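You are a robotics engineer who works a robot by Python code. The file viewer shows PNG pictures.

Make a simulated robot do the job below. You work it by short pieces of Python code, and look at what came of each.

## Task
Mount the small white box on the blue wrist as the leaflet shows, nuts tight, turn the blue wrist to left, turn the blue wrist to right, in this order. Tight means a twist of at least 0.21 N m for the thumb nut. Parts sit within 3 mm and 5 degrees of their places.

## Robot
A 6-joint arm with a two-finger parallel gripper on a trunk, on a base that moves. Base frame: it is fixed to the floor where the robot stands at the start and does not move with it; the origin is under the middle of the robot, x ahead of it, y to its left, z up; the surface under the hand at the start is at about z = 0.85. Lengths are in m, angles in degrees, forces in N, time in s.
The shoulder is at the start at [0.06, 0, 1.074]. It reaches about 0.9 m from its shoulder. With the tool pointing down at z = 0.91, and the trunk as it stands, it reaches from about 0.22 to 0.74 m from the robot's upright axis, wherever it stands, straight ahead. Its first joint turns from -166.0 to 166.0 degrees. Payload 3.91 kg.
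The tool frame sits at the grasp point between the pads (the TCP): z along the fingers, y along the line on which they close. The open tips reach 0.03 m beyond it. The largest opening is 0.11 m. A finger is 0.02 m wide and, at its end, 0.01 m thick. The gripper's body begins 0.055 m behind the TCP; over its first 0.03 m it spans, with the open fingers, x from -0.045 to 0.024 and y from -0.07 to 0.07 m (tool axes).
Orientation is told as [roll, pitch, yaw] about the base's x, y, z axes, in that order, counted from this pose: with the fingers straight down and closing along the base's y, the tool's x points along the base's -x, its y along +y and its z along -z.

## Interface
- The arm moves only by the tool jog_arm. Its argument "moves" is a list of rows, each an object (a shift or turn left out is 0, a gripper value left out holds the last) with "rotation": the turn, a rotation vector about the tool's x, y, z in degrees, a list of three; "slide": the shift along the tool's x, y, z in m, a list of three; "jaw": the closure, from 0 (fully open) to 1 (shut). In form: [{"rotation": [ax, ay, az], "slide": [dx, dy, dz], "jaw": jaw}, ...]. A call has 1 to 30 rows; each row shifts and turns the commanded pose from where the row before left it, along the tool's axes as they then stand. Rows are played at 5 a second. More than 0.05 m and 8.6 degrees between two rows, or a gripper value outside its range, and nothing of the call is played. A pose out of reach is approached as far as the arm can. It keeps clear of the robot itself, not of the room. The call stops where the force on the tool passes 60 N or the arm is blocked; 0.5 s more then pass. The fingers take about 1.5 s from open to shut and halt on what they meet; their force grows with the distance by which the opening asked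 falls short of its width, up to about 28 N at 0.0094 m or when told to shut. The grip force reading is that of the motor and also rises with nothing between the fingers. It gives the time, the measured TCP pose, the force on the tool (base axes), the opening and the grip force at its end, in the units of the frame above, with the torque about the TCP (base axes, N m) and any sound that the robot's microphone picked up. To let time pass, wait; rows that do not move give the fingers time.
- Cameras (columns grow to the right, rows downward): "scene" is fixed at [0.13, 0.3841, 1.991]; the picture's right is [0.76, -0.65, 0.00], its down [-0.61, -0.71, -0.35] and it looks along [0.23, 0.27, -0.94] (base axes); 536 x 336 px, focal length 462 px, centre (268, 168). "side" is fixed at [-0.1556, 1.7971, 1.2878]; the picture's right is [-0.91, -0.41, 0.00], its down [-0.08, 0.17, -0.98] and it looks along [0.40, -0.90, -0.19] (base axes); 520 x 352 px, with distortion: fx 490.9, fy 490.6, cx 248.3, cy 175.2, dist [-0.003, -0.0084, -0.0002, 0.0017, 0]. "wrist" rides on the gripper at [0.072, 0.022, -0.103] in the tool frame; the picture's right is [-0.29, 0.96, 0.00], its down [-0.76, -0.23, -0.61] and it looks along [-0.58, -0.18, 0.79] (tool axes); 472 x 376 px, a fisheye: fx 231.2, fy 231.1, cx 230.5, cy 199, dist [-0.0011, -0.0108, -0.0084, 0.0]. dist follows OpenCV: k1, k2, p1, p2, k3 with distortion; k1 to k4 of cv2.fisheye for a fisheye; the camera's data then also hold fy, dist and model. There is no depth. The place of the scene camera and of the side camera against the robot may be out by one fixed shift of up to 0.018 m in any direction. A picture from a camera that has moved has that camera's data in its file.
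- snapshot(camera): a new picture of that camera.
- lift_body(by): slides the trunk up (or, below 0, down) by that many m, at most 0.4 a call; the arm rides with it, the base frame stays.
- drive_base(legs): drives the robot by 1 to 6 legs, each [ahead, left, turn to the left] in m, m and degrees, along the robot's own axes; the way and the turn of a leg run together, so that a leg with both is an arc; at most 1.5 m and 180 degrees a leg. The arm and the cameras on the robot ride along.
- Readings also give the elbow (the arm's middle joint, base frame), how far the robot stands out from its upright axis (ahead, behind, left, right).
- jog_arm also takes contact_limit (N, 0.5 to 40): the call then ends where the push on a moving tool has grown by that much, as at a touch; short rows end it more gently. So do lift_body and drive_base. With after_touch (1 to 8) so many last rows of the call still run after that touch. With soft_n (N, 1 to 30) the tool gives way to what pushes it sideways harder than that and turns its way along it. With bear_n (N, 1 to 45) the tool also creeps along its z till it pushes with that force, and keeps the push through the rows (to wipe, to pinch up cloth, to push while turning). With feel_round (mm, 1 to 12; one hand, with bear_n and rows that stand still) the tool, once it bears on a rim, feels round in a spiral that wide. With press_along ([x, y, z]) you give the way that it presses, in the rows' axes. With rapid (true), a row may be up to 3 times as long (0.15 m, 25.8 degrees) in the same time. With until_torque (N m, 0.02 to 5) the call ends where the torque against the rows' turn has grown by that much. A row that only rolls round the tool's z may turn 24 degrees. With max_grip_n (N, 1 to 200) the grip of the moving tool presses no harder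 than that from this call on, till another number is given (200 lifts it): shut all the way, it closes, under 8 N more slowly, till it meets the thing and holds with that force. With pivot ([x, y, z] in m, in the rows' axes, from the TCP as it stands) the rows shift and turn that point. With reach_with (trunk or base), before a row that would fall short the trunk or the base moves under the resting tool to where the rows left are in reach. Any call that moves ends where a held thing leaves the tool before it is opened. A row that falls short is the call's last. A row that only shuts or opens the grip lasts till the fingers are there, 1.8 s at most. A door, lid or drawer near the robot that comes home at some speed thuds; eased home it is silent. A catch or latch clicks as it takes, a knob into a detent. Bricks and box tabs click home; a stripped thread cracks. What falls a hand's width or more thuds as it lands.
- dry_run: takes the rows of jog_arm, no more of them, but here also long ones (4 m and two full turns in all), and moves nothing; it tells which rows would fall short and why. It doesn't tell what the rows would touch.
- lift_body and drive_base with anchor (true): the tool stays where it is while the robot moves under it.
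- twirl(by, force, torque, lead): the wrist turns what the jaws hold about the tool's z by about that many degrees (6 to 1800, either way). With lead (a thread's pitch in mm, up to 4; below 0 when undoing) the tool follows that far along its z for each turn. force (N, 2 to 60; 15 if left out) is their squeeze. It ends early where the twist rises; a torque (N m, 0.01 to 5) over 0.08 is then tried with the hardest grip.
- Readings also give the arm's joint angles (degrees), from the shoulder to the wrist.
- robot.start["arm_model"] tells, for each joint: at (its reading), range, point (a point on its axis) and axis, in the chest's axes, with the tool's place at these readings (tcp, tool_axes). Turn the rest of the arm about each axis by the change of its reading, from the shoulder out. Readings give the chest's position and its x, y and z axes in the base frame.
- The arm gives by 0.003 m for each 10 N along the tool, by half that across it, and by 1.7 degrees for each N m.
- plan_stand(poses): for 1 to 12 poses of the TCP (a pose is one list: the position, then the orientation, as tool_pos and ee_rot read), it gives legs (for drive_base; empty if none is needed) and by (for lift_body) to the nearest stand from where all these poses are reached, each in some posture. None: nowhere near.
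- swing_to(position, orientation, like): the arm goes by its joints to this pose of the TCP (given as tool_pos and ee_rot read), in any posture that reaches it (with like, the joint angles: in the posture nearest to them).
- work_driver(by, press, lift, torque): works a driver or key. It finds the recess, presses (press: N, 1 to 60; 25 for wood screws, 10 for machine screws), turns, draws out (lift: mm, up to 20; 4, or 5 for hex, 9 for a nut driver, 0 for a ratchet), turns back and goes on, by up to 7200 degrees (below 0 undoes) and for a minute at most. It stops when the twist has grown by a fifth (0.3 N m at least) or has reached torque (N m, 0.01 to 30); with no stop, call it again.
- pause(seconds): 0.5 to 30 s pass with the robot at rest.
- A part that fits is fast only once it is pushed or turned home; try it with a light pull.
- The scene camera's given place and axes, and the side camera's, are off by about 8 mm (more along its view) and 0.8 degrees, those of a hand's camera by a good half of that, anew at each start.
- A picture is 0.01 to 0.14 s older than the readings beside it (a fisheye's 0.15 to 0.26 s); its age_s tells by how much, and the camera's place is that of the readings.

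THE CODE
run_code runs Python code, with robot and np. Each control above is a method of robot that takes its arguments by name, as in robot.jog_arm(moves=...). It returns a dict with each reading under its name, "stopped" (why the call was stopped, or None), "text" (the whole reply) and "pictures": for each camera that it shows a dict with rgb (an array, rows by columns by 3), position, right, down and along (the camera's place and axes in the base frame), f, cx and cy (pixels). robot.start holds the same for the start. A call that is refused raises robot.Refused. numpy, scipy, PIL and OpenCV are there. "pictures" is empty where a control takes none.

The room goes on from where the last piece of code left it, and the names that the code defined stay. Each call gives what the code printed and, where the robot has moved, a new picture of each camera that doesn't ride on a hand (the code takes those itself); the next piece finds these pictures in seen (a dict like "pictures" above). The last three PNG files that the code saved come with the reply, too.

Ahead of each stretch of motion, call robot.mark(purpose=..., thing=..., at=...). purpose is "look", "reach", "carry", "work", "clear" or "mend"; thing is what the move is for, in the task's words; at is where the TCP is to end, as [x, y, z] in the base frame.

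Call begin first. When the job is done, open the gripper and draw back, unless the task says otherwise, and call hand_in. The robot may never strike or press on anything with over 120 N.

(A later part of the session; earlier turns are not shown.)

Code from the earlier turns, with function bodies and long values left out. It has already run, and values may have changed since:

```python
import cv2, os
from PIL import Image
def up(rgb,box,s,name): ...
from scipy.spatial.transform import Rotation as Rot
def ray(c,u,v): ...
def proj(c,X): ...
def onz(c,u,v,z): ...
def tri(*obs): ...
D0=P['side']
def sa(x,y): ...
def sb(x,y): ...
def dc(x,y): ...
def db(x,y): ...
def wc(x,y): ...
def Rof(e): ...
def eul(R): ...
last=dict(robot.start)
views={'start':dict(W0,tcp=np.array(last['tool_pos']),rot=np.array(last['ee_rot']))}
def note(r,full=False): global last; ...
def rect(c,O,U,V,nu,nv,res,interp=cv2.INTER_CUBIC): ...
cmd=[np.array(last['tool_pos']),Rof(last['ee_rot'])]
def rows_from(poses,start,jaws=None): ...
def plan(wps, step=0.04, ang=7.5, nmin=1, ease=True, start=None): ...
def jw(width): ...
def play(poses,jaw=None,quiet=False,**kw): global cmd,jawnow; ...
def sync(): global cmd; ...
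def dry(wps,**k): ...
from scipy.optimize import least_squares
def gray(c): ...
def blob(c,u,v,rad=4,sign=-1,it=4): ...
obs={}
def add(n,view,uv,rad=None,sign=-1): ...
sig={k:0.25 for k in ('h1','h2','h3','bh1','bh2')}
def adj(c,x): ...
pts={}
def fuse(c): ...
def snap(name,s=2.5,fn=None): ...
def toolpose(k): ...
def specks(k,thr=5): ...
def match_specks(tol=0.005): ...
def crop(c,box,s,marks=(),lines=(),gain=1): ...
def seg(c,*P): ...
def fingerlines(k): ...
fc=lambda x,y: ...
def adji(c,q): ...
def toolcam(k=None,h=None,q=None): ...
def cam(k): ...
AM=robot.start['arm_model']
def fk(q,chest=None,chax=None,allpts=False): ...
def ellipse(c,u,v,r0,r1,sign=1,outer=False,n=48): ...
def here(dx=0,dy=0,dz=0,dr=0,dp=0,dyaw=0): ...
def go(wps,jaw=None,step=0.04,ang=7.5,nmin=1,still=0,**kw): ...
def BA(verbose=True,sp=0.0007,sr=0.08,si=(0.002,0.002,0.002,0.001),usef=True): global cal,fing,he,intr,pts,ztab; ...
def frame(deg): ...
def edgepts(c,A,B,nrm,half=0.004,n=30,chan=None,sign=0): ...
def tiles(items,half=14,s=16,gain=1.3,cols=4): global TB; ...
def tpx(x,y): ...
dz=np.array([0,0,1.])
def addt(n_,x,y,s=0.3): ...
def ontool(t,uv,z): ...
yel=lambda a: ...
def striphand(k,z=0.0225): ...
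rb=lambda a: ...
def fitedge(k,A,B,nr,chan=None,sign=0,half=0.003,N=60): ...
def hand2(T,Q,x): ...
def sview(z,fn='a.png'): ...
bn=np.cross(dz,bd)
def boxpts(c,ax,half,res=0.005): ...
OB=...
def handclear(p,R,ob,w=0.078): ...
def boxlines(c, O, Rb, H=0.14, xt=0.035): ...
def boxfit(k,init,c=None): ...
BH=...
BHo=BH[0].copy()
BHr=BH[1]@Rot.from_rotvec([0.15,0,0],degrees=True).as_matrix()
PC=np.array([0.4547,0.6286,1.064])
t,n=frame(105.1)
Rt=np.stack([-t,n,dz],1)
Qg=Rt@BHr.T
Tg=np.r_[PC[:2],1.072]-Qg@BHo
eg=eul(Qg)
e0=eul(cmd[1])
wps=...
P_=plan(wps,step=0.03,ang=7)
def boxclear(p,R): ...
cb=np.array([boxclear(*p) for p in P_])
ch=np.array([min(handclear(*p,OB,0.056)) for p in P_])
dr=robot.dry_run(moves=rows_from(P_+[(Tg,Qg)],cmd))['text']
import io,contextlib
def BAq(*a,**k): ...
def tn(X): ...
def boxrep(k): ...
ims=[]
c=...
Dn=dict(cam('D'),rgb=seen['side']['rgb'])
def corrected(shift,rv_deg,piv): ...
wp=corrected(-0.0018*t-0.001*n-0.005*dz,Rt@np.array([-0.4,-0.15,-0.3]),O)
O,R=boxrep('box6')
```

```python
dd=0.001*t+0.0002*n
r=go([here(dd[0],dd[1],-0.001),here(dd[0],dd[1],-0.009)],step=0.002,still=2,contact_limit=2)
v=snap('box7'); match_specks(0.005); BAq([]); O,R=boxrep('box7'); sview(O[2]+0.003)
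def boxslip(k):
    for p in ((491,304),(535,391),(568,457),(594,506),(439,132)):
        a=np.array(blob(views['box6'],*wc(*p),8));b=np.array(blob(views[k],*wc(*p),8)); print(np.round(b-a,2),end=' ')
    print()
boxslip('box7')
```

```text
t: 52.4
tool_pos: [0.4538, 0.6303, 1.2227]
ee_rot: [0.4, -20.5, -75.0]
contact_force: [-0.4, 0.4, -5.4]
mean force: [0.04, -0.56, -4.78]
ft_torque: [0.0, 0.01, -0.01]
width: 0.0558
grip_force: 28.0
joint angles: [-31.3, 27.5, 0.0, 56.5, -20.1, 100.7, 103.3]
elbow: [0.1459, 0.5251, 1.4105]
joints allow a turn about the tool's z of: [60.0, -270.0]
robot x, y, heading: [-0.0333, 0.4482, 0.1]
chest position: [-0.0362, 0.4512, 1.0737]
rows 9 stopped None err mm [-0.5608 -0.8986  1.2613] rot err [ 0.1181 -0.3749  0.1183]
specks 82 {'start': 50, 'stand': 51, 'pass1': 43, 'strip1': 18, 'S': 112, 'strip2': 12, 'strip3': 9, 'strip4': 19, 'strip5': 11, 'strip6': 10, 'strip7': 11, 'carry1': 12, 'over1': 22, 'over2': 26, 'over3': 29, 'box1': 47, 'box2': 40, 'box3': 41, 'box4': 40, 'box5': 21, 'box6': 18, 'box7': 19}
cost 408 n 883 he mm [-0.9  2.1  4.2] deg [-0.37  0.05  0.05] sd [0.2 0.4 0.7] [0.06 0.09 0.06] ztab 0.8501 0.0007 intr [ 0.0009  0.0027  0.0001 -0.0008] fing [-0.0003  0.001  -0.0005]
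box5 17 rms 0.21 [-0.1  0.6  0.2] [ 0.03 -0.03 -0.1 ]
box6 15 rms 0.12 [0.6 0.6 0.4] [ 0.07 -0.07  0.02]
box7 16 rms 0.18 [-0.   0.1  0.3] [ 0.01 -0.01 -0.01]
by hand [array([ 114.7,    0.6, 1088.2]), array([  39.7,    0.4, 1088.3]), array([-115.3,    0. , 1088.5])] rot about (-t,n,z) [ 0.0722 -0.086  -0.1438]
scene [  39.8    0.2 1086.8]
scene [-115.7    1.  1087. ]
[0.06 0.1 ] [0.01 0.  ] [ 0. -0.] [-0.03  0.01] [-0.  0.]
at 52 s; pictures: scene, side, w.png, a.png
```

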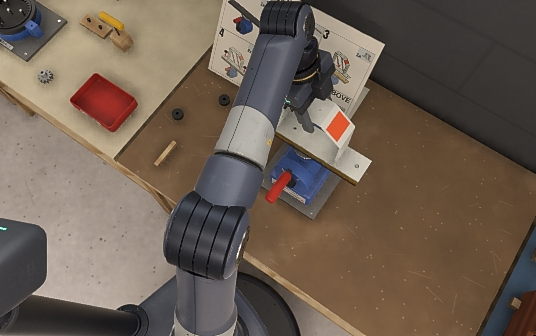

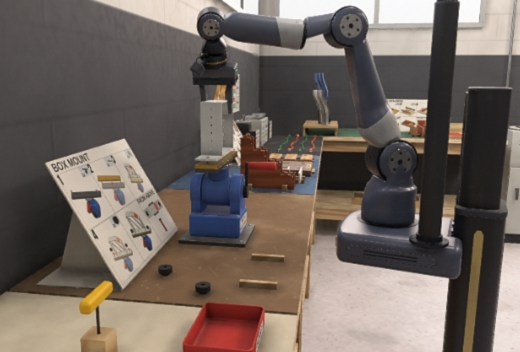

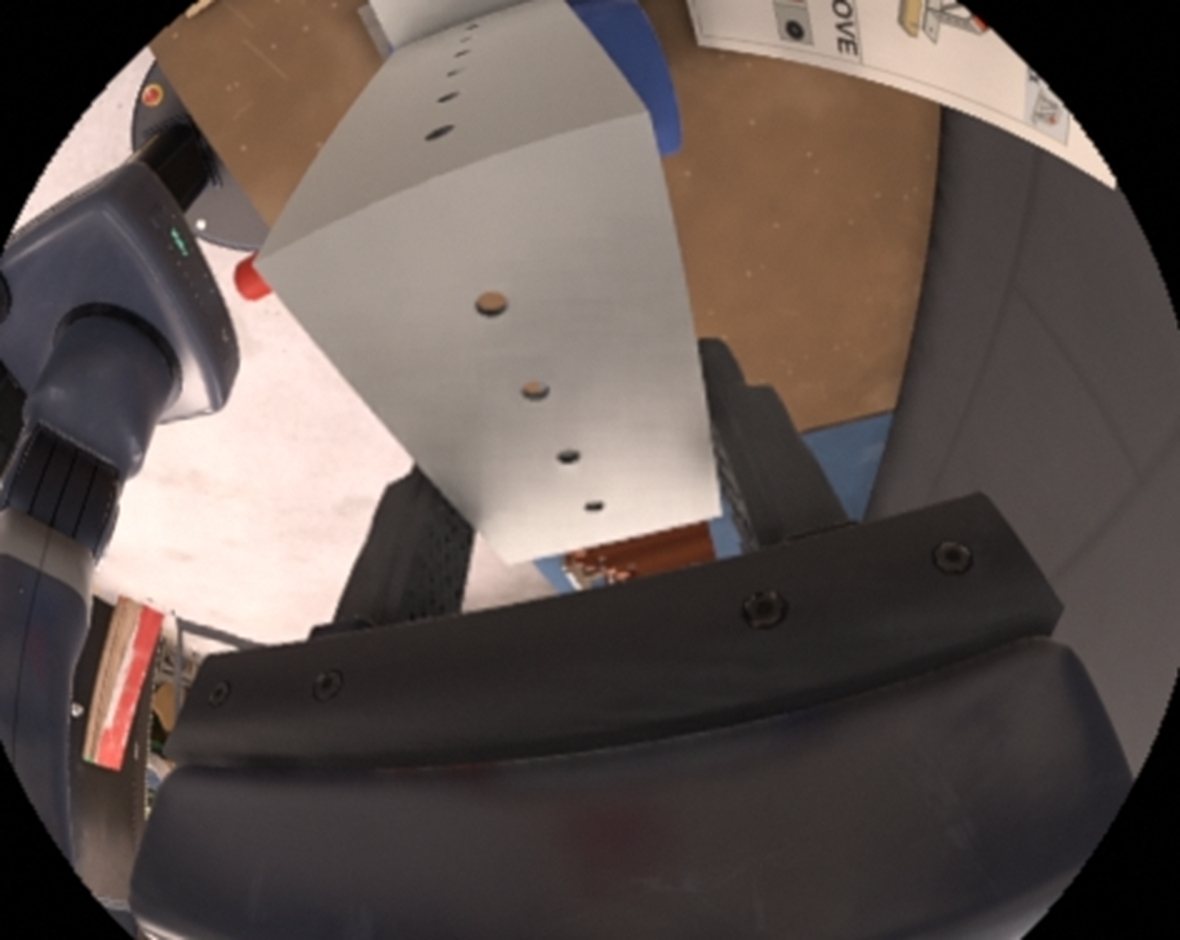

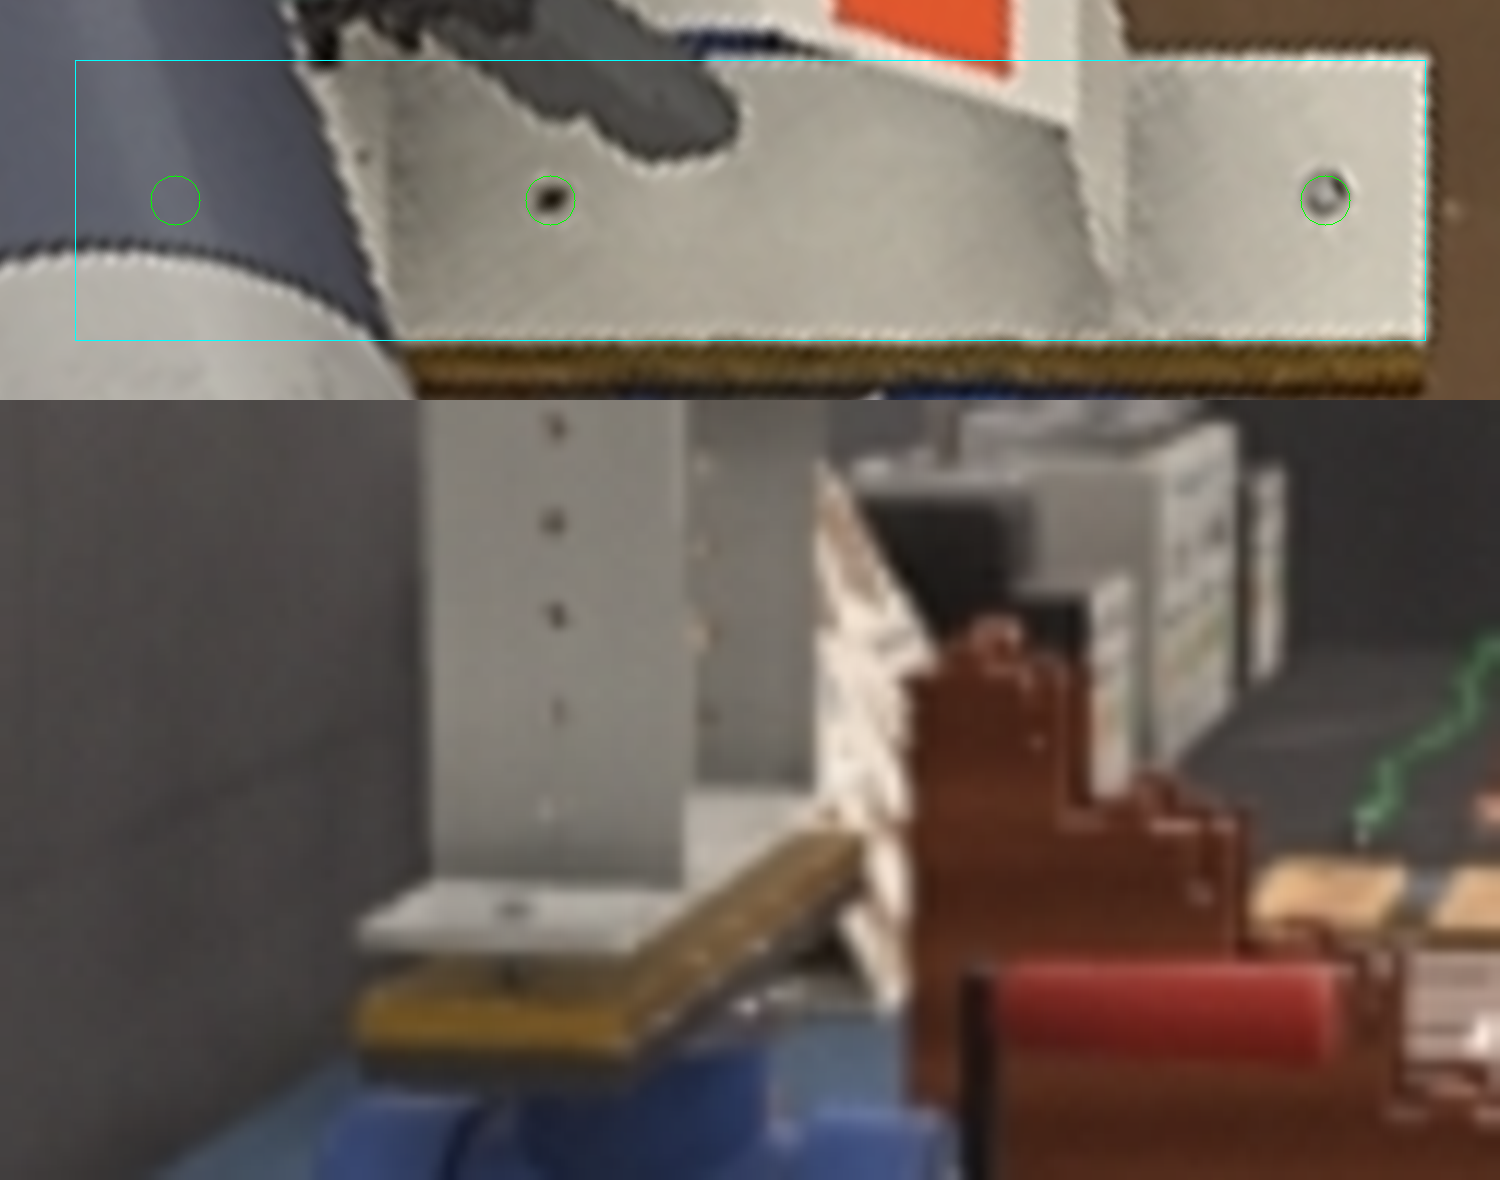

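```python
dd=0.0002*t-0.0003*n
r=go([here(dd[0],dd[1],-0.0148)],step=0.003,still=2,contact_limit=8)
v=snap('box8'); match_specks(0.005); BAq([]); O,R=boxrep('box8'); sview(O[2]+0.003); boxslip('box8')
```

```text
t: 54.4
tool_pos: [0.453, 0.6311, 1.2107]
ee_rot: [0.4, -20.3, -75.0]
contact_force: [-1.1, -1.0, -3.1]
ft_torque: [0.01, 0.03, 0.05]
width: 0.0557
grip_force: 27.6
joint angles: [-31.3, 27.5, 0.0, 58.6, -19.8, 98.8, 103.9]
elbow: [0.1435, 0.5249, 1.4125]
joints allow a turn about the tool's z of: [60.0, -270.0]
robot x, y, heading: [-0.0333, 0.4482, 0.1]
chest position: [-0.0362, 0.4511, 1.0737]
stopped in row 8: the force on the tool changed by as much as was asked; the commanded pose now lies on the row's line, as far along as the tool got
rows 9 stopped stopped in row 8: the force on the tool changed by as much as was asked; the commanded pose now lies on the row's line, as far along as the tool got err mm [-1.0191 -0.2135  4.0613] rot err [ 0.3113 -0.3233  0.1176]
specks 83 {'start': 50, 'stand': 51, 'pass1': 43, 'strip1': 18, 'S': 112, 'strip2': 12, 'strip3': 9, 'strip4': 19, 'strip5': 11, 'strip6': 10, 'strip7': 11, 'carry1': 12, 'over1': 22, 'over2': 26, 'over3': 29, 'box1': 47, 'box2': 40, 'box3': 41, 'box4': 40, 'box5': 21, 'box6': 18, 'box7': 19, 'box8': 21}
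cost 417 n 917 he mm [-0.9  2.1  4.2] deg [-0.38  0.06  0.05] sd [0.2 0.4 0.6] [0.06 0.09 0.06] ztab 0.8501 0.0006 intr [ 0.0009  0.0027  0.0001 -0.0008] fing [-0.0003  0.001  -0.0005]
box6 15 rms 0.10 [0.6 0.6 0.4] [ 0.07 -0.07  0.02]
box7 16 rms 0.17 [-0.   0.2  0.3] [ 0.02 -0.   -0.01]
box8 17 rms 0.10 [ 0.2 -0.1 -0.2] [ 0.   -0.01 -0.  ]
by hand [array([ 115.2,   -0.8, 1076.2]), array([  40.2,   -0.9, 1076.2]), array([-114.8,   -1.2, 1076.1])] rot about (-t,n,z) [ 0.0187  0.0408 -0.1043]
scene [  40.1   -0.5 1074.7]
scene [-112.4    1.5 1074.6]
[-0.29  0.44] [-0.   -0.03] [-0.04 -0.01] [-0.03 -0.01] [-0.01  0.01]
at 54 s; pictures: scene, side, w.png, a.png
```

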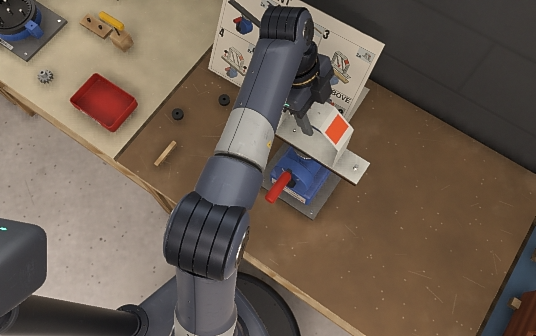

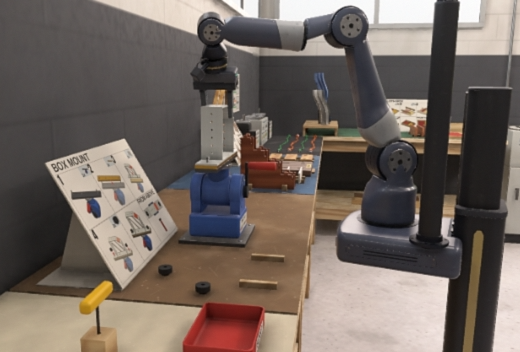

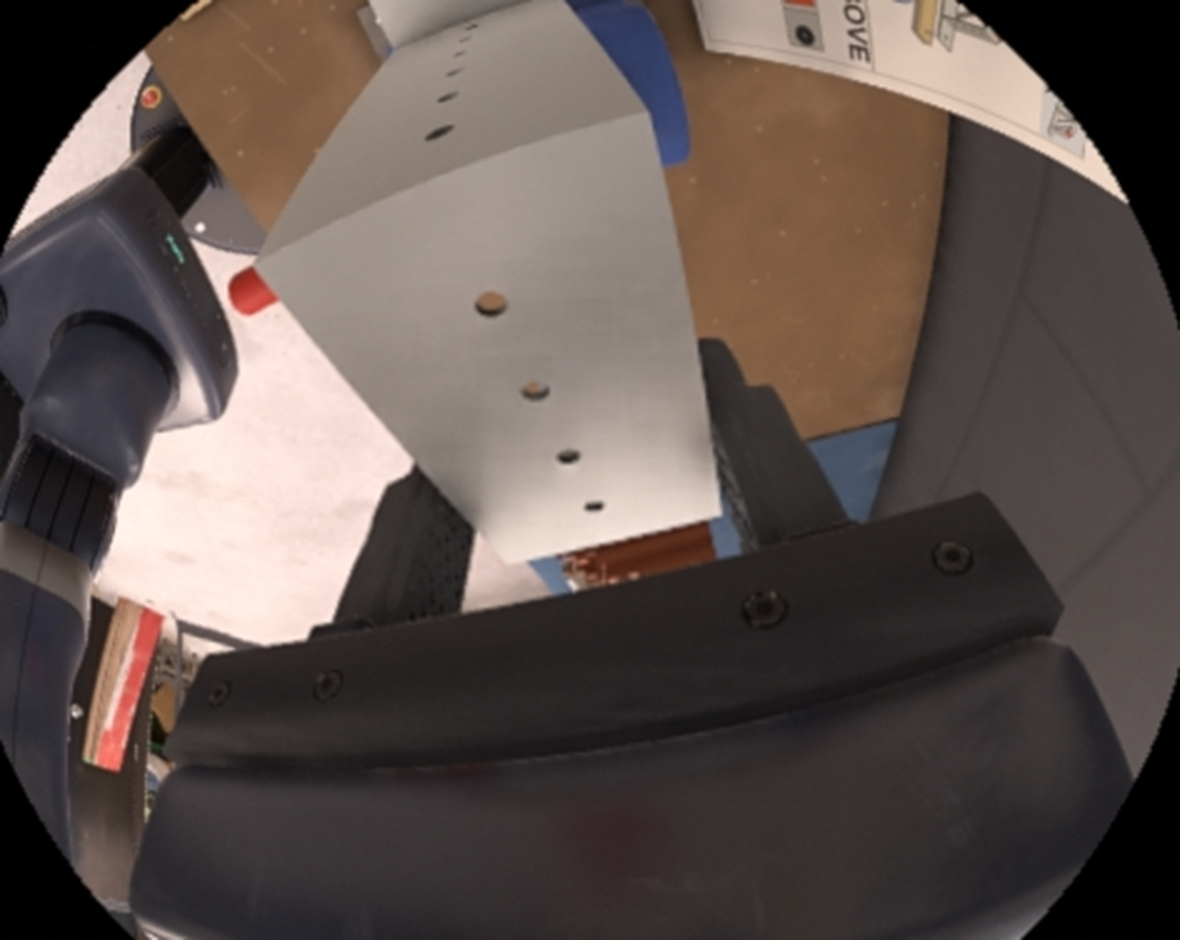

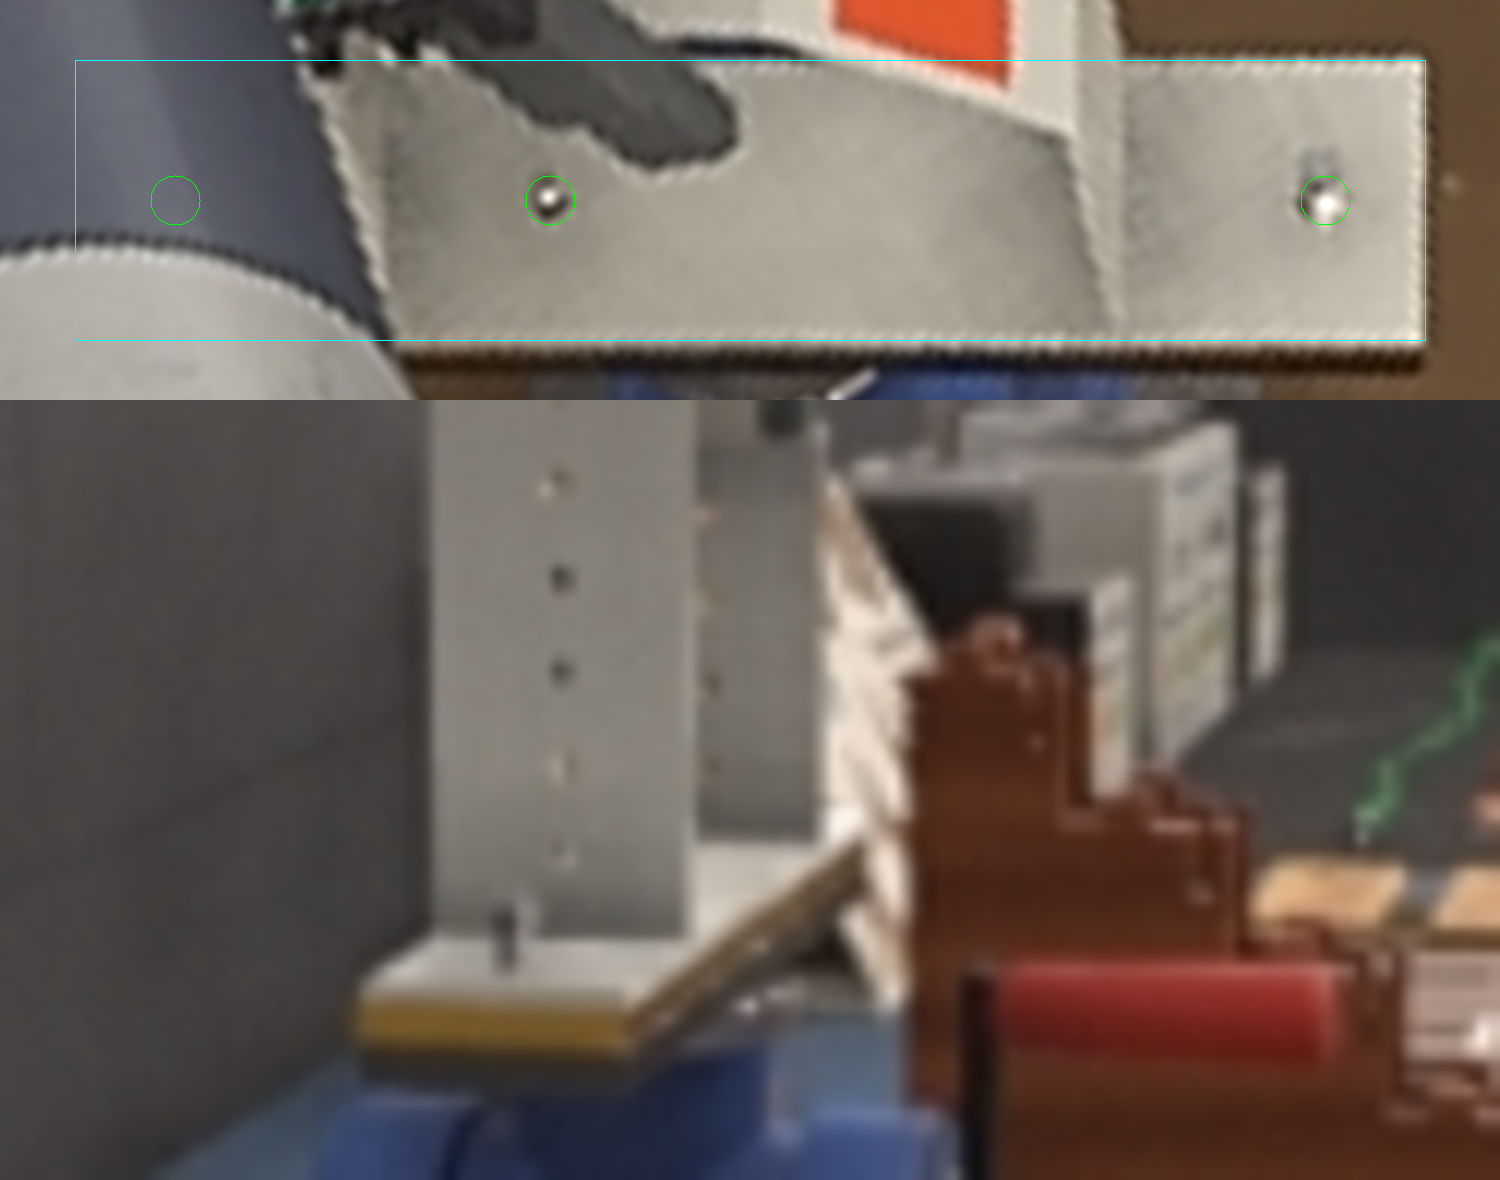

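```python
JI=[0,1,3,4,5,6]; LO=np.array(AM['range'])[JI,0]; HI=np.array(AM['range'])[JI,1]
def q7(x):
    q=np.zeros(7); q[JI]=x; return q
CH=np.array([-0.036,0.4508,1.074])
def ik(T,Q,q0,chest=None):
    ch=CH if chest is None else chest
    def f(x):
        a,b=fk(q7(x),ch); return np.r_[(a-T)*100,Rot.from_matrix(b@Q.T).as_rotvec()*20]
    s=least_squares(f,np.array(q0)[JI]); return q7(s.x),np.linalg.norm(s.fun)
PB=np.r_[PC[:2],1.072]
def boxcloud():
    X=boxpts([0,0,0.07],np.eye(3),[0.075,0.028,0.07],0.004); X=X[X[:,2]<=0.14-np.clip(X[:,0]-0.025,0,None)*0.8+0.002]
    X=X[(np.abs(X[:,0])>0.07)|(np.abs(X[:,1])>0.026)|(X[:,2]>0.135-np.clip(X[:,0]-0.025,0,None)*0.8)]
    return PB+X@Rt.T
BOXC=boxcloud(); print(len(BOXC))
SL=PC+0.1147*t; SR=PC-0.1147*t
def nutpose(C,alpha,psi,g=0.022):
    Q=Rof([0,-alpha,psi]); return np.array(C)-Q@[0,0,g],Q
for name,S,psis in (('L',SL,range(0,-136,-15)),('R',SR,range(30,166,15))):
    for al in (35,45,70):
        q=np.array(last['joint angles']) if name=='L' else np.array([0,20,0,90,30,50,-50.])
        for ps in psis:
            T,Q=nutpose(np.r_[S[:2],1.088],al,ps); q,e=ik(T,Q,q)
            print(name,al,ps,np.round(q[JI]).astype(int),'%.2f'%e,np.round(np.array(handclear(T,Q,BOXC,0.036))*1000).astype(int))
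Image.fromarray(crop(D0,(150,255,220,305),18,gain=2)).save('a.png')
print(pts['nut1'],pts['nut2'])
for p in (sb(110,592),sb(243,436),sb(453,824),sb(577,658)): print(onz(cam('S'),*p,0.864))
```

```text
5072
L 35 0 [-47  20  92 -34  48  66] 0.00 [54  1  0 92 48]
L 35 -15 [-50  24  86 -37  59  81] 0.00 [ 48   2   3 105  58]
L 35 -30 [-51  29  80 -37  70  94] 0.00 [ 43   5  16 116  69]
L 35 -45 [-51  34  72 -35  80 104] 0.00 [ 37  10  28 126  80]
L 35 -60 [-50  39  64 -33  91 114] 0.00 [ 31  18  38 134  90]
L 35 -75 [-49  43  56 -29 100 123] 0.00 [ 26  26  47 138  98]
L 35 -90 [-46  48  48 -25 109 134] 0.00 [ 17  31  38 130  90]
L 35 -105 [-44  52  41 -19 116 145] 0.00 [ 10  37  28 119  80]
L 35 -120 [-41  55  36 -13 122 157] 0.00 [  5  43  16 107  69]
L 35 -135 [-38  57  33  -5 125 171] 0.00 [ 2 49  3 94 58]
L 45 0 [-50  19  98 -52  44  83] 0.00 [ 54   2   6 100  65]
L 45 -15 [-53  24  91 -51  58  94] 0.00 [ 49   3  18 113  77]
L 45 -30 [-55  30  83 -48  71 103] 0.00 [ 43   5  31 124  90]
L 45 -45 [-54  36  74 -45  83 110] 0.00 [ 37  10  43 134 101]
L 45 -60 [-53  42  64 -41  95 117] 0.00 [ 31  18  54 143 112]
L 45 -75 [-51  47  54 -36 106 124] 0.00 [ 26  26  62 147 120]
L 45 -90 [-48  53  44 -32 116 133] 0.00 [ 18  31  54 139 112]
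L 45 -105 [-45  58  34 -26 126 142] 0.00 [ 10  37  43 128 101]
L 45 -120 [-42  62  27 -18 133 154] 0.00 [  5  43  31 116  89]
L 45 -135 [-38  65  22  -7 138 170] 0.00 [  3  49  18 103  77]
L 70 0 [-57  24 109 -97  53 130] 0.00 [ 54   2  40 107 115]
L 70 -15 [-61  30 100 -83  66 126] 0.00 [ 50   3  53 119 128]
L 70 -30 [-61  37  88 -73  80 124] 0.00 [ 44   6  65 131 141]
L 70 -45 [-60  44  76 -65  93 123] 0.00 [ 39  12  77 141 153]
L 70 -60 [-58  51  63 -59 106 123] 0.00 [ 33  20  88 150 163]
L 70 -75 [-55  58  49 -55 119 124] 0.00 [ 28  28  97 154 172]
L 70 -90 [-51  65  35 -52 132 125] 0.00 [ 20  34  88 146 163]
L 70 -105 [-47  73  20 -49 145 126] 0.00 [ 12  39  77 135 152]
L 70 -120 [-43  83  -1 -53 160 123] 0.00 [  6  44  65 123 140]
L 70 -135 [-39  87 -10 -38 170 140] 0.90 [  3  50  52 110 128]
R 35 30 [  0  13 101  27  38 -47] 0.00 [ 1 54  0 82 70]
R 35 45 [  4  16  97  35  48 -68] 0.00 [ 2 49  5 94 82]
R 35 60 [  6  20  92  38  59 -84] 0.00 [  5  43  16 107  92]
R 35 75 [  8  25  85  37  70 -96] 0.00 [ 10  37  28 119 102]
R 35 90 [   8   30   78   35   80 -106] 0.00 [ 17  31  39 130 110]
R 35 105 [   7   34   71   32   89 -116] 0.00 [ 26  26  47 138 117]
R 35 120 [   5   39   63   28   98 -126] 0.00 [ 31  18  39 134 110]
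R 35 135 [   2   43   57   24  106 -136] 0.00 [ 37  10  28 126 102]
R 35 150 [   0   47   51   18  113 -147] 0.00 [ 43   5  16 116  92]
R 35 165 [  -3   49   46   12  118 -159] 0.00 [ 48   2   5 105  83]
R 45 30 [  2  11 108  49  30 -69] 0.00 [ 2 54  6 91 82]
R 45 45 [  7  15 103  53  45 -86] 0.00 [  3  49  18 103  94]
R 45 60 [ 11  21  96  52  58 -97] 0.00 [  5  43  31 116 105]
R 45 75 [  12   26   88   48   71 -106] 0.00 [ 10  37  43 128 116]
R 45 90 [  11   32   79   44   83 -113] 0.00 [ 18  31  54 139 125]
R 45 105 [  10   38   70   40   94 -120] 0.00 [ 26  26  62 147 133]
R 45 120 [   7   43   61   35  104 -128] 0.00 [ 31  18  54 143 125]
R 45 135 [   5   48   52   30  114 -136] 0.00 [ 37  10  43 134 116]
R 45 150 [   1   52   45   24  122 -146] 0.00 [ 43   5  31 124 106]
R 45 165 [  -2   56   39   16  128 -158] 0.00 [ 49   3  18 113  94]
R 70 30 [   8   16  121  118   41 -140] 0.00 [  2  54  40  98 116]
R 70 45 [  15   21  114   96   55 -132] 0.00 [  3  50  52 110 128]
R 70 60 [  18   27  104   82   68 -128] 0.00 [  6  44  65 123 141]
R 70 75 [  19   34   93   72   81 -126] 0.00 [ 12  39  77 135 153]
R 70 90 [  18   41   81   64   93 -126] 0.00 [ 20  34  88 146 164]
R 70 105 [  15   47   69   58  105 -127] 0.00 [ 28  28  97 154 172]
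R 70 120 [  12   54   57   52  117 -128] 0.00 [ 33  20  88 150 164]
R 70 135 [   8   60   45   47  129 -131] 0.00 [ 39  12  77 141 153]
R 70 150 [   3   66   34   41  141 -136] 0.00 [ 44   6  65 131 141]
R 70 165 [  -1   71   24   32  151 -145] 0.00 [ 50   3  53 119 128]
[0.432  0.9284 0.8683] [0.3073 0.9768 0.8674]
[0.1763 0.8944 0.864 ]
[0.2518 0.9135 0.864 ]
[0.2189 0.7401 0.864 ]
[0.2931 0.7612 0.864 ]
at 54 s; pictures: a.png
```

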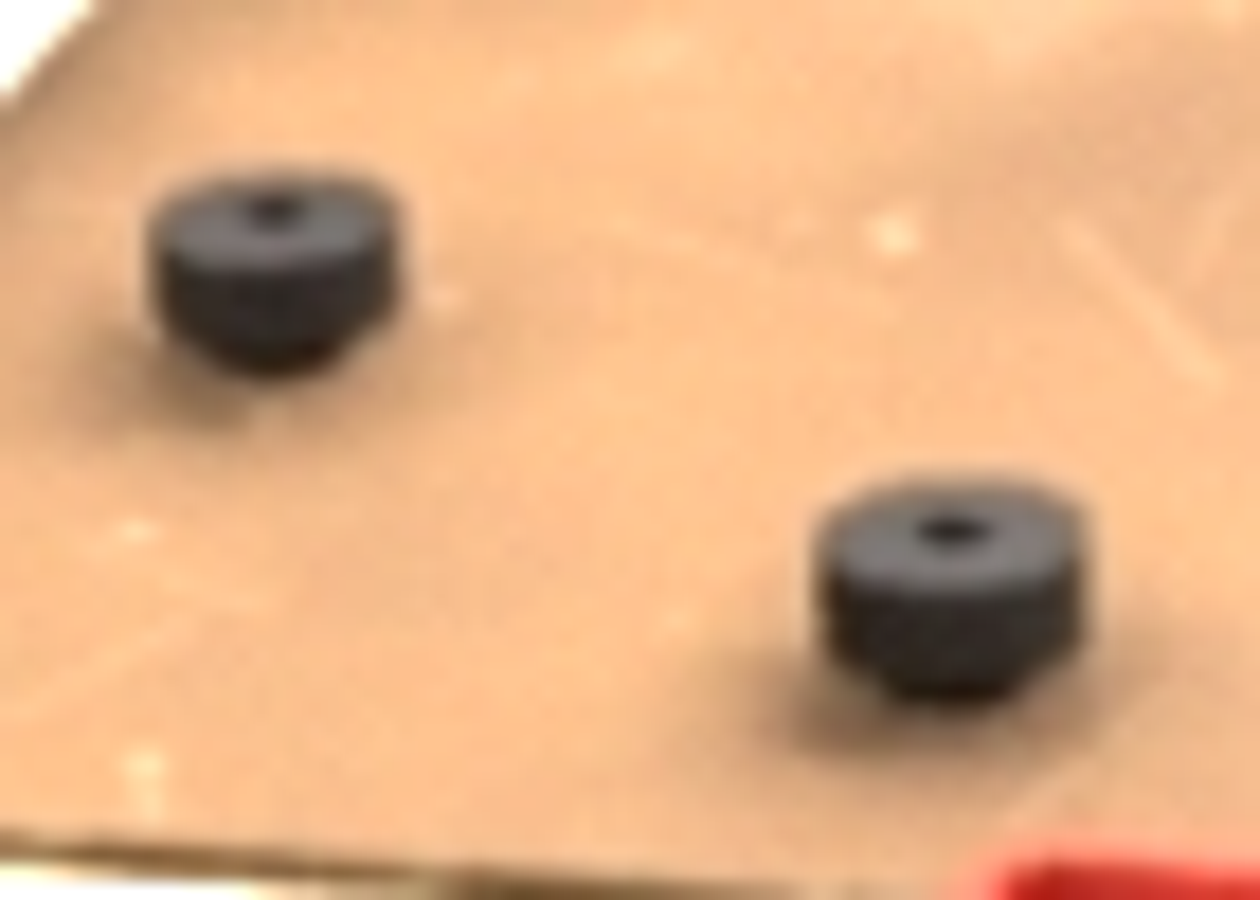

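```python
print('bin',[onz(cam('S'),*p,0.91) for p in ((137,104),(112,131),(70,100),(96,73))])
print('tab2',tri((cam('S'),112.5,159),(cam('D'),*db(1068,738)),(cam('pass1'),*wc(1126,306))))
HAND=boxpts(PC-0.115*n-0.008*dz,[t,n,dz],[0.012,0.042,0.012])
BLUE=boxpts(np.r_[PC[:2],0.945],[t,n,dz],[0.065,0.07,0.095],0.01)
LEAF=np.array([np.array([0.575,0.645,0.85])+a*np.array([-0.11,0.395,0])+b*np.array([0.147,0.035,0.27]) for a in np.linspace(0,1,30) for b in np.linspace(0,1,25)])
ALL=np.vstack([OB,BOXC,BLUE,LEAF])
def segd(X,a,b):
    d=b-a; s=np.clip((X-a)@d/(d@d),0,1); return np.linalg.norm(X-a-s[:,None]*d,axis=1).min()
def check(P_,w=0.078,ob=None,chest=None,q=None,every=1):
    ob=ALL if ob is None else ob; q=np.array(last['joint angles']) if q is None else q
    for i,(T,Q) in enumerate(P_):
        q,e=ik(T,Q,q,chest); _,_,J=fk(q,CH if chest is None else chest,allpts=True)
        arm=[segd(ob,J[1],J[3])-0.06,segd(ob,J[3],J[4])-0.055,segd(ob,J[4],J[5])-0.045]
        if i%every==0 or i==len(P_)-1: print(i,np.round(T,3),np.round(q[JI]).astype(int),'%.2f'%e,'hand',np.round(np.array(handclear(T,Q,ob,w))*1000).astype(int),'arm',np.round(np.array(arm)*1000).astype(int))
    return q
AL=38
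N2=np.r_[pts['nut2'][:2],0.8645]
Tn,Qn=nutpose(N2,AL,10)
wps=[list(cmd[0]-0.045*cmd[1][:,2])+list(eul(cmd[1])),[0.40,0.76,1.255,0,-24,-58],[0.32,0.90,1.14,0,-32,-20],list(Tn-0.06*Qn[:,2])+[0,-AL,10]]
P_=plan(wps,step=0.04,ang=7.5)
check(P_+[(Tn,Qn)])
print(robot.dry_run(moves=rows_from(P_+[(Tn,Qn)],cmd))['text'])
```

```text
bin [array([0.2361, 1.0425, 0.91  ]), array([0.1424, 1.0197, 0.91  ]), array([0.108 , 1.1665, 0.91  ]), array([0.2055, 1.1916, 0.91  ])]
tab2 (array([0.1004, 0.9877, 0.8491]), [0.0021, 0.0004, 0.0019])
0 [0.452 0.634 1.226] [-32  28  56 -20 101 103] 0.00 hand [ 10  12  57  72 127] arm [227 208 157]
1 [0.448 0.647 1.253] [-33  29  50 -20 107 103] 0.00 hand [ 14  15  84 102 156] arm [225 210 178]
2 [0.434 0.684 1.254] [-38  30  48 -21 108 104] 0.00 hand [ 12  19  88 118 168] arm [224 210 180]
3 [0.418 0.721 1.255] [-43  31  46 -23 108 102] 0.00 hand [ 21  25 102 140 182] arm [223 211 188]
4 [0.402 0.757 1.255] [-48  33  45 -24 109 100] 0.00 hand [ 56  42 117 169 197] arm [222 214 200]
5 [0.385 0.791 1.248] [-53  34  45 -26 107  98] 0.00 hand [ 95  69 129 196 208] arm [223 220 212]
6 [0.369 0.82  1.231] [-57  34  47 -27 103  96] 0.00 hand [132  93 135 217 212] arm [224 227 221]
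7 [0.354 0.847 1.208] [-61  35  50 -29  98  95] 0.00 hand [157 116 140 238 215] arm [225 234 229]
8 [0.339 0.872 1.181] [-64  36  54 -30  92  93] 0.00 hand [166 121 150 256 220] arm [227 241 237]
9 [0.325 0.893 1.151] [-67  37  58 -32  86  92] 0.00 hand [180 119 166 257 228] arm [227 247 245]
10 [0.311 0.912 1.119] [-70  38  63 -34  79  92] 0.00 hand [199 125 175 260 238] arm [228 253 252]
11 [0.298 0.928 1.085] [-72  39  66 -36  72  92] 0.00 hand [220 140 168 265 247] arm [228 258 259]
12 [0.287 0.942 1.05 ] [-74  42  70 -38  66  93] 0.00 hand [223 158 167 273 240] arm [227 261 264]
13 [0.276 0.953 1.013] [-75  44  73 -41  60  95] 0.00 hand [215 181 173 283 235] arm [225 263 269]
14 [0.267 0.962 0.975] [-76  47  75 -45  54  97] 0.00 hand [208 204 183 294 235] arm [222 265 270]
15 [0.261 0.966 0.945] [-77  50  77 -49  49 100] 0.00 hand [201 209 193 304 237] arm [220 263 267]
16 [0.258 0.968 0.929] [-78  51  78 -51  47 102] 0.00 hand [200 206 199 310 239] arm [218 260 266]
17 [0.294 0.974 0.882] [-74  58  74 -54  43 103] 0.00 hand [153 160 198 276 222] arm [201 235 233]
every row is in reach
at 54 s; pictures: scene, side
```

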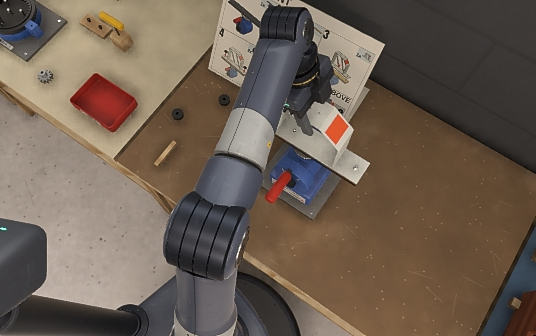

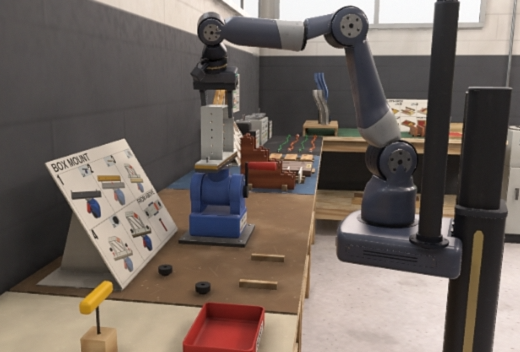

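```python
BIN=np.array([np.array([0.1424,1.0197,0.91])+a*np.array([0.0937,0.0228,0])+b*np.array([-0.033,0.148,0])-c*dz for a in np.linspace(0,1,12) for b in np.linspace(0,1,12) for c in (0,0.02,0.04)])
ALL=np.vstack([ALL,BIN])
Tn,Qn=nutpose(N2,AL,35)
wps=[list(cmd[0]-0.055*cmd[1][:,2])+list(eul(cmd[1])),[0.40,0.76,1.262,0,-24,-55],[0.32,0.885,1.14,0,-32,-8],list(Tn-0.055*Qn[:,2])+[0,-AL,35]]
P_=plan(wps,step=0.04,ang=7.5)
check(P_+[(Tn,Qn)],every=3)
robot.mark(purpose='clear',thing='small white box',at=[float(x) for x in wps[0][:3]])
r=play([tuple(cmd)],jaw=[jw(0.078)])
robot.mark(purpose='reach',thing='thumb nut',at=[float(x) for x in Tn])
r=play(P_+[P_[-1]]*2,jaw=[jw(0.078)]*6+[jw(0.047)]*(len(P_)-4))
v=snap('nutA1')
```

```text
0 [0.453 0.634 1.226] [-32  28  56 -20 101 103] 0.00 hand [ 10  12  57  72 126] arm [227 208 157]
3 [0.422 0.712 1.262] [-42  31  45 -22 109 101] 0.00 hand [ 25  27 106 140 186] arm [223 213 191]
6 [0.378 0.798 1.251] [-55  32  47 -27 104  93] 0.00 hand [110  73 133 203 212] arm [226 232 222]
9 [0.341 0.855 1.19 ] [-63  31  60 -30  87  86] 0.00 hand [162 117 133 240 207] arm [232 253 237]
12 [0.31  0.899 1.112] [-69  32  73 -34  66  81] 0.00 hand [196 109 155 233 213] arm [234 263 243]
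15 [0.283 0.933 1.008] [-72  38  85 -44  41  80] 0.00 hand [ 93 159 140 139 196] arm [230 256 236]
18 [0.269 0.95  0.925] [-72  46  91 -63  24  91] 0.00 hand [ 38 134  68 100 138] arm [218 235 183]
19 [0.296 0.969 0.882] [-69  54  84 -67  22  94] 0.00 hand [ 38 134  36  74 100] arm [200 211 142]
t: 55.2
tool_pos: [0.4526, 0.6311, 1.2107]
ee_rot: [0.4, -20.4, -75.0]
contact_force: [0.3, 0.4, -0.3]
mean force: [0.08, 0.1, -1.17]
ft_torque: [-0.02, 0.02, 0.02]
width: 0.0775
grip_force: 0.0
joint angles: [-31.3, 27.5, 0.0, 58.7, -19.9, 98.8, 104.0]
elbow: [0.1435, 0.5249, 1.4125]
joints allow a turn about the tool's z of: [60.0, -270.0]
robot x, y, heading: [-0.0333, 0.4482, 0.1]
chest position: [-0.0364, 0.4511, 1.0738]
rows 1 stopped None err mm [-0.4  0.   0. ] rot err [-0.0966 -0.0259 -0.    ]
t: 60.2
tool_pos: [0.2707, 0.9501, 0.9238]
ee_rot: [-0.2, -38.3, 35.1]
contact_force: [-0.7, 0.5, 0.0]
mean force: [-0.19, 0.14, -0.17]
ft_torque: [0.0, 0.02, 0.02]
width: 0.047
grip_force: 0.0
joint angles: [-71.5, 45.6, 0.0, 90.7, -63.7, 24.4, 91.7]
elbow: [0.0997, 0.6757, 1.3511]
joints allow a turn about the tool's z of: [80.0, -260.0]
robot x, y, heading: [-0.0333, 0.4482, 0.1]
chest position: [-0.0364, 0.4526, 1.0734]
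rows 21 stopped None err mm [ 2.1827  0.5117 -1.3768] rot err [ 0.0435 -0.3359 -0.0235]
at 60 s; pictures: scene, side, w.png
```

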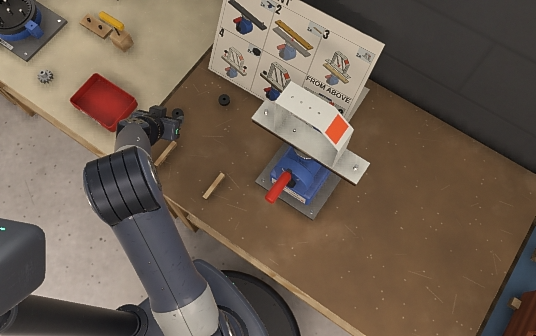

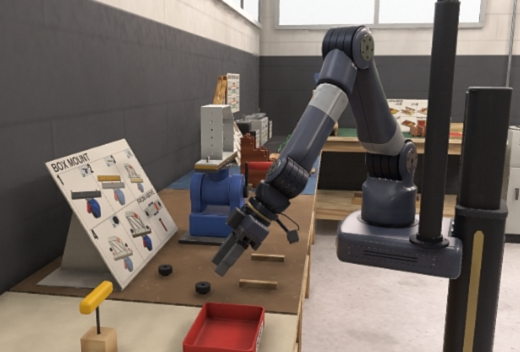

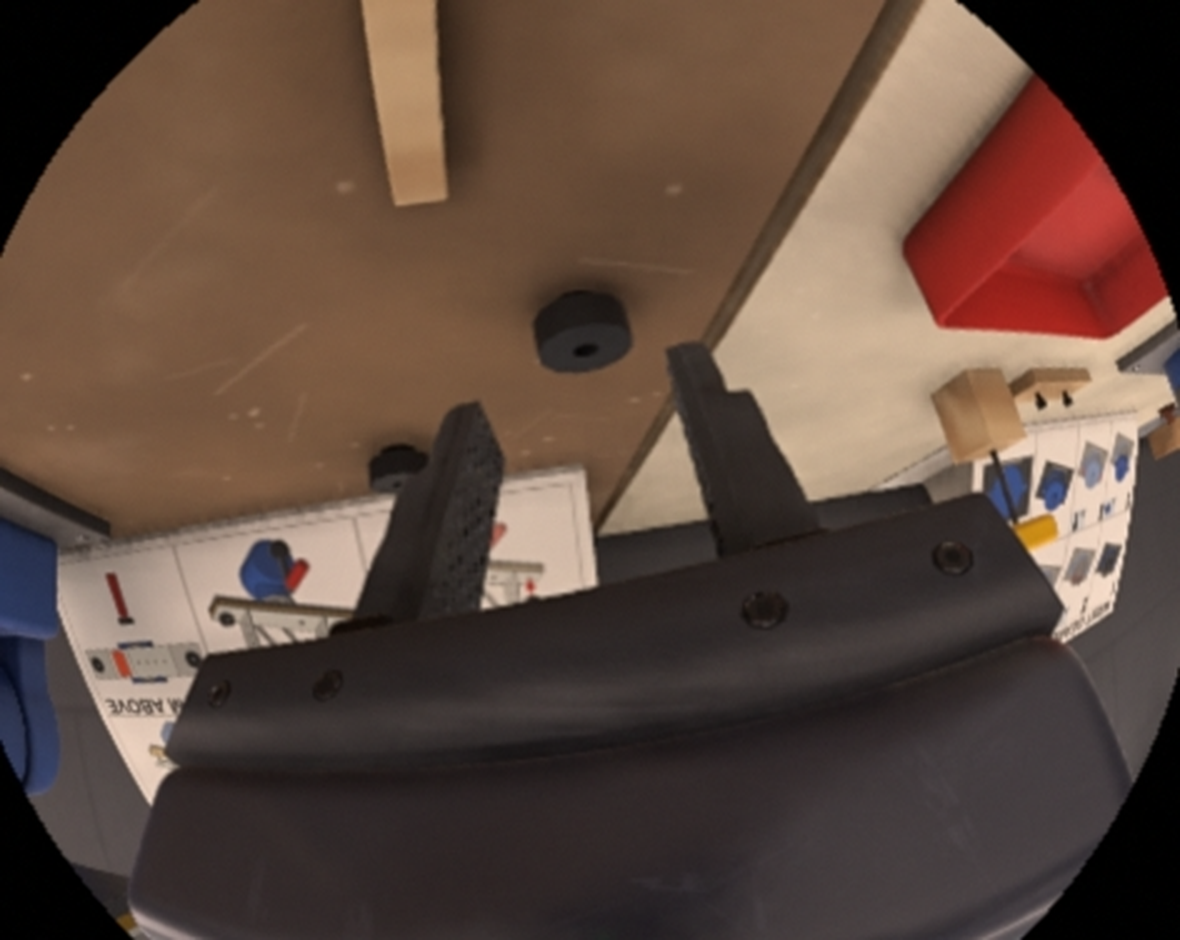

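```python
add('nut2','nutA1',wc(586,350),7); sig[('nut2','nutA1')]=0.3
match_specks(0.005); BAq(['nut1','nut2'])
def circ(c,C,r,Rn=np.eye(3),a0=0,a1=360):
    a=np.radians(np.linspace(a0,a1,60)); return proj(c,np.array(C)+r*(np.cos(a)[:,None]*Rn[:,0]+np.sin(a)[:,None]*Rn[:,1]))
NH=0.012;NT=0.018
def nutlines(c,top,Rn=np.eye(3)):
    u=Rn[:,2]; return [circ(c,top,0.015,Rn),circ(c,top,0.0035,Rn),circ(c,top-NH*u,0.015,Rn),circ(c,top-NT*u,0.009,Rn)]
c=cam('nutA1')
Image.fromarray(np.hstack([crop(c,(203,105,263,160),14,gain=3),crop(c,(203,105,263,160),14,lines=nutlines(c,pts['nut2']),gain=3)])).save('a.png')
T,Q=toolpose('nutA1');print(T,eul(Q),T-cmd[0])
Image.fromarray(crop(dict(rgb=seen['side']['rgb']),(185,150,325,305),7,gain=1.5,marks=proj(cam('D'),[c['position'],T]))).save('b.png')
```

```text
specks 90 {'start': 50, 'stand': 51, 'pass1': 43, 'strip1': 18, 'S': 112, 'strip2': 12, 'strip3': 9, 'strip4': 19, 'strip5': 11, 'strip6': 10, 'strip7': 11, 'carry1': 12, 'over1': 22, 'over2': 26, 'over3': 29, 'box1': 47, 'box2': 40, 'box3': 41, 'box4': 40, 'box5': 21, 'box6': 18, 'box7': 19, 'box8': 21, 'nutA1': 26}
cost 464 n 949 he mm [-0.8  2.2  3.5] deg [-0.38  0.02  0.13] sd [0.2 0.4 0.5] [0.06 0.08 0.05] ztab 0.8505 0.0006 intr [ 0.0006  0.0031 -0.0001 -0.0007] fing [-0.0002  0.0013 -0.0006]
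box7 16 rms 0.17 [-0.1  0.1  0.4] [ 0.01  0.   -0.01]
box8 17 rms 0.10 [ 0.2 -0.2 -0.1] [-0. -0. -0.]
nutA1 11 rms 0.19 [-0.4 -0.8 -0.2] [-0.01  0.03 -0.01]
nut1 [0.4324 0.9289 0.8693] [1.2 1.2 1.6] max res 0.4
nut2 [0.308  0.9771 0.8686] [0.8 0.7 0.7] max res 0.7
[0.2695 0.9493 0.9236] [ -0.2535 -38.1884  35.1041] [ 0.001  -0.0003 -0.0015]
at 60 s; pictures: a.png, b.png
```

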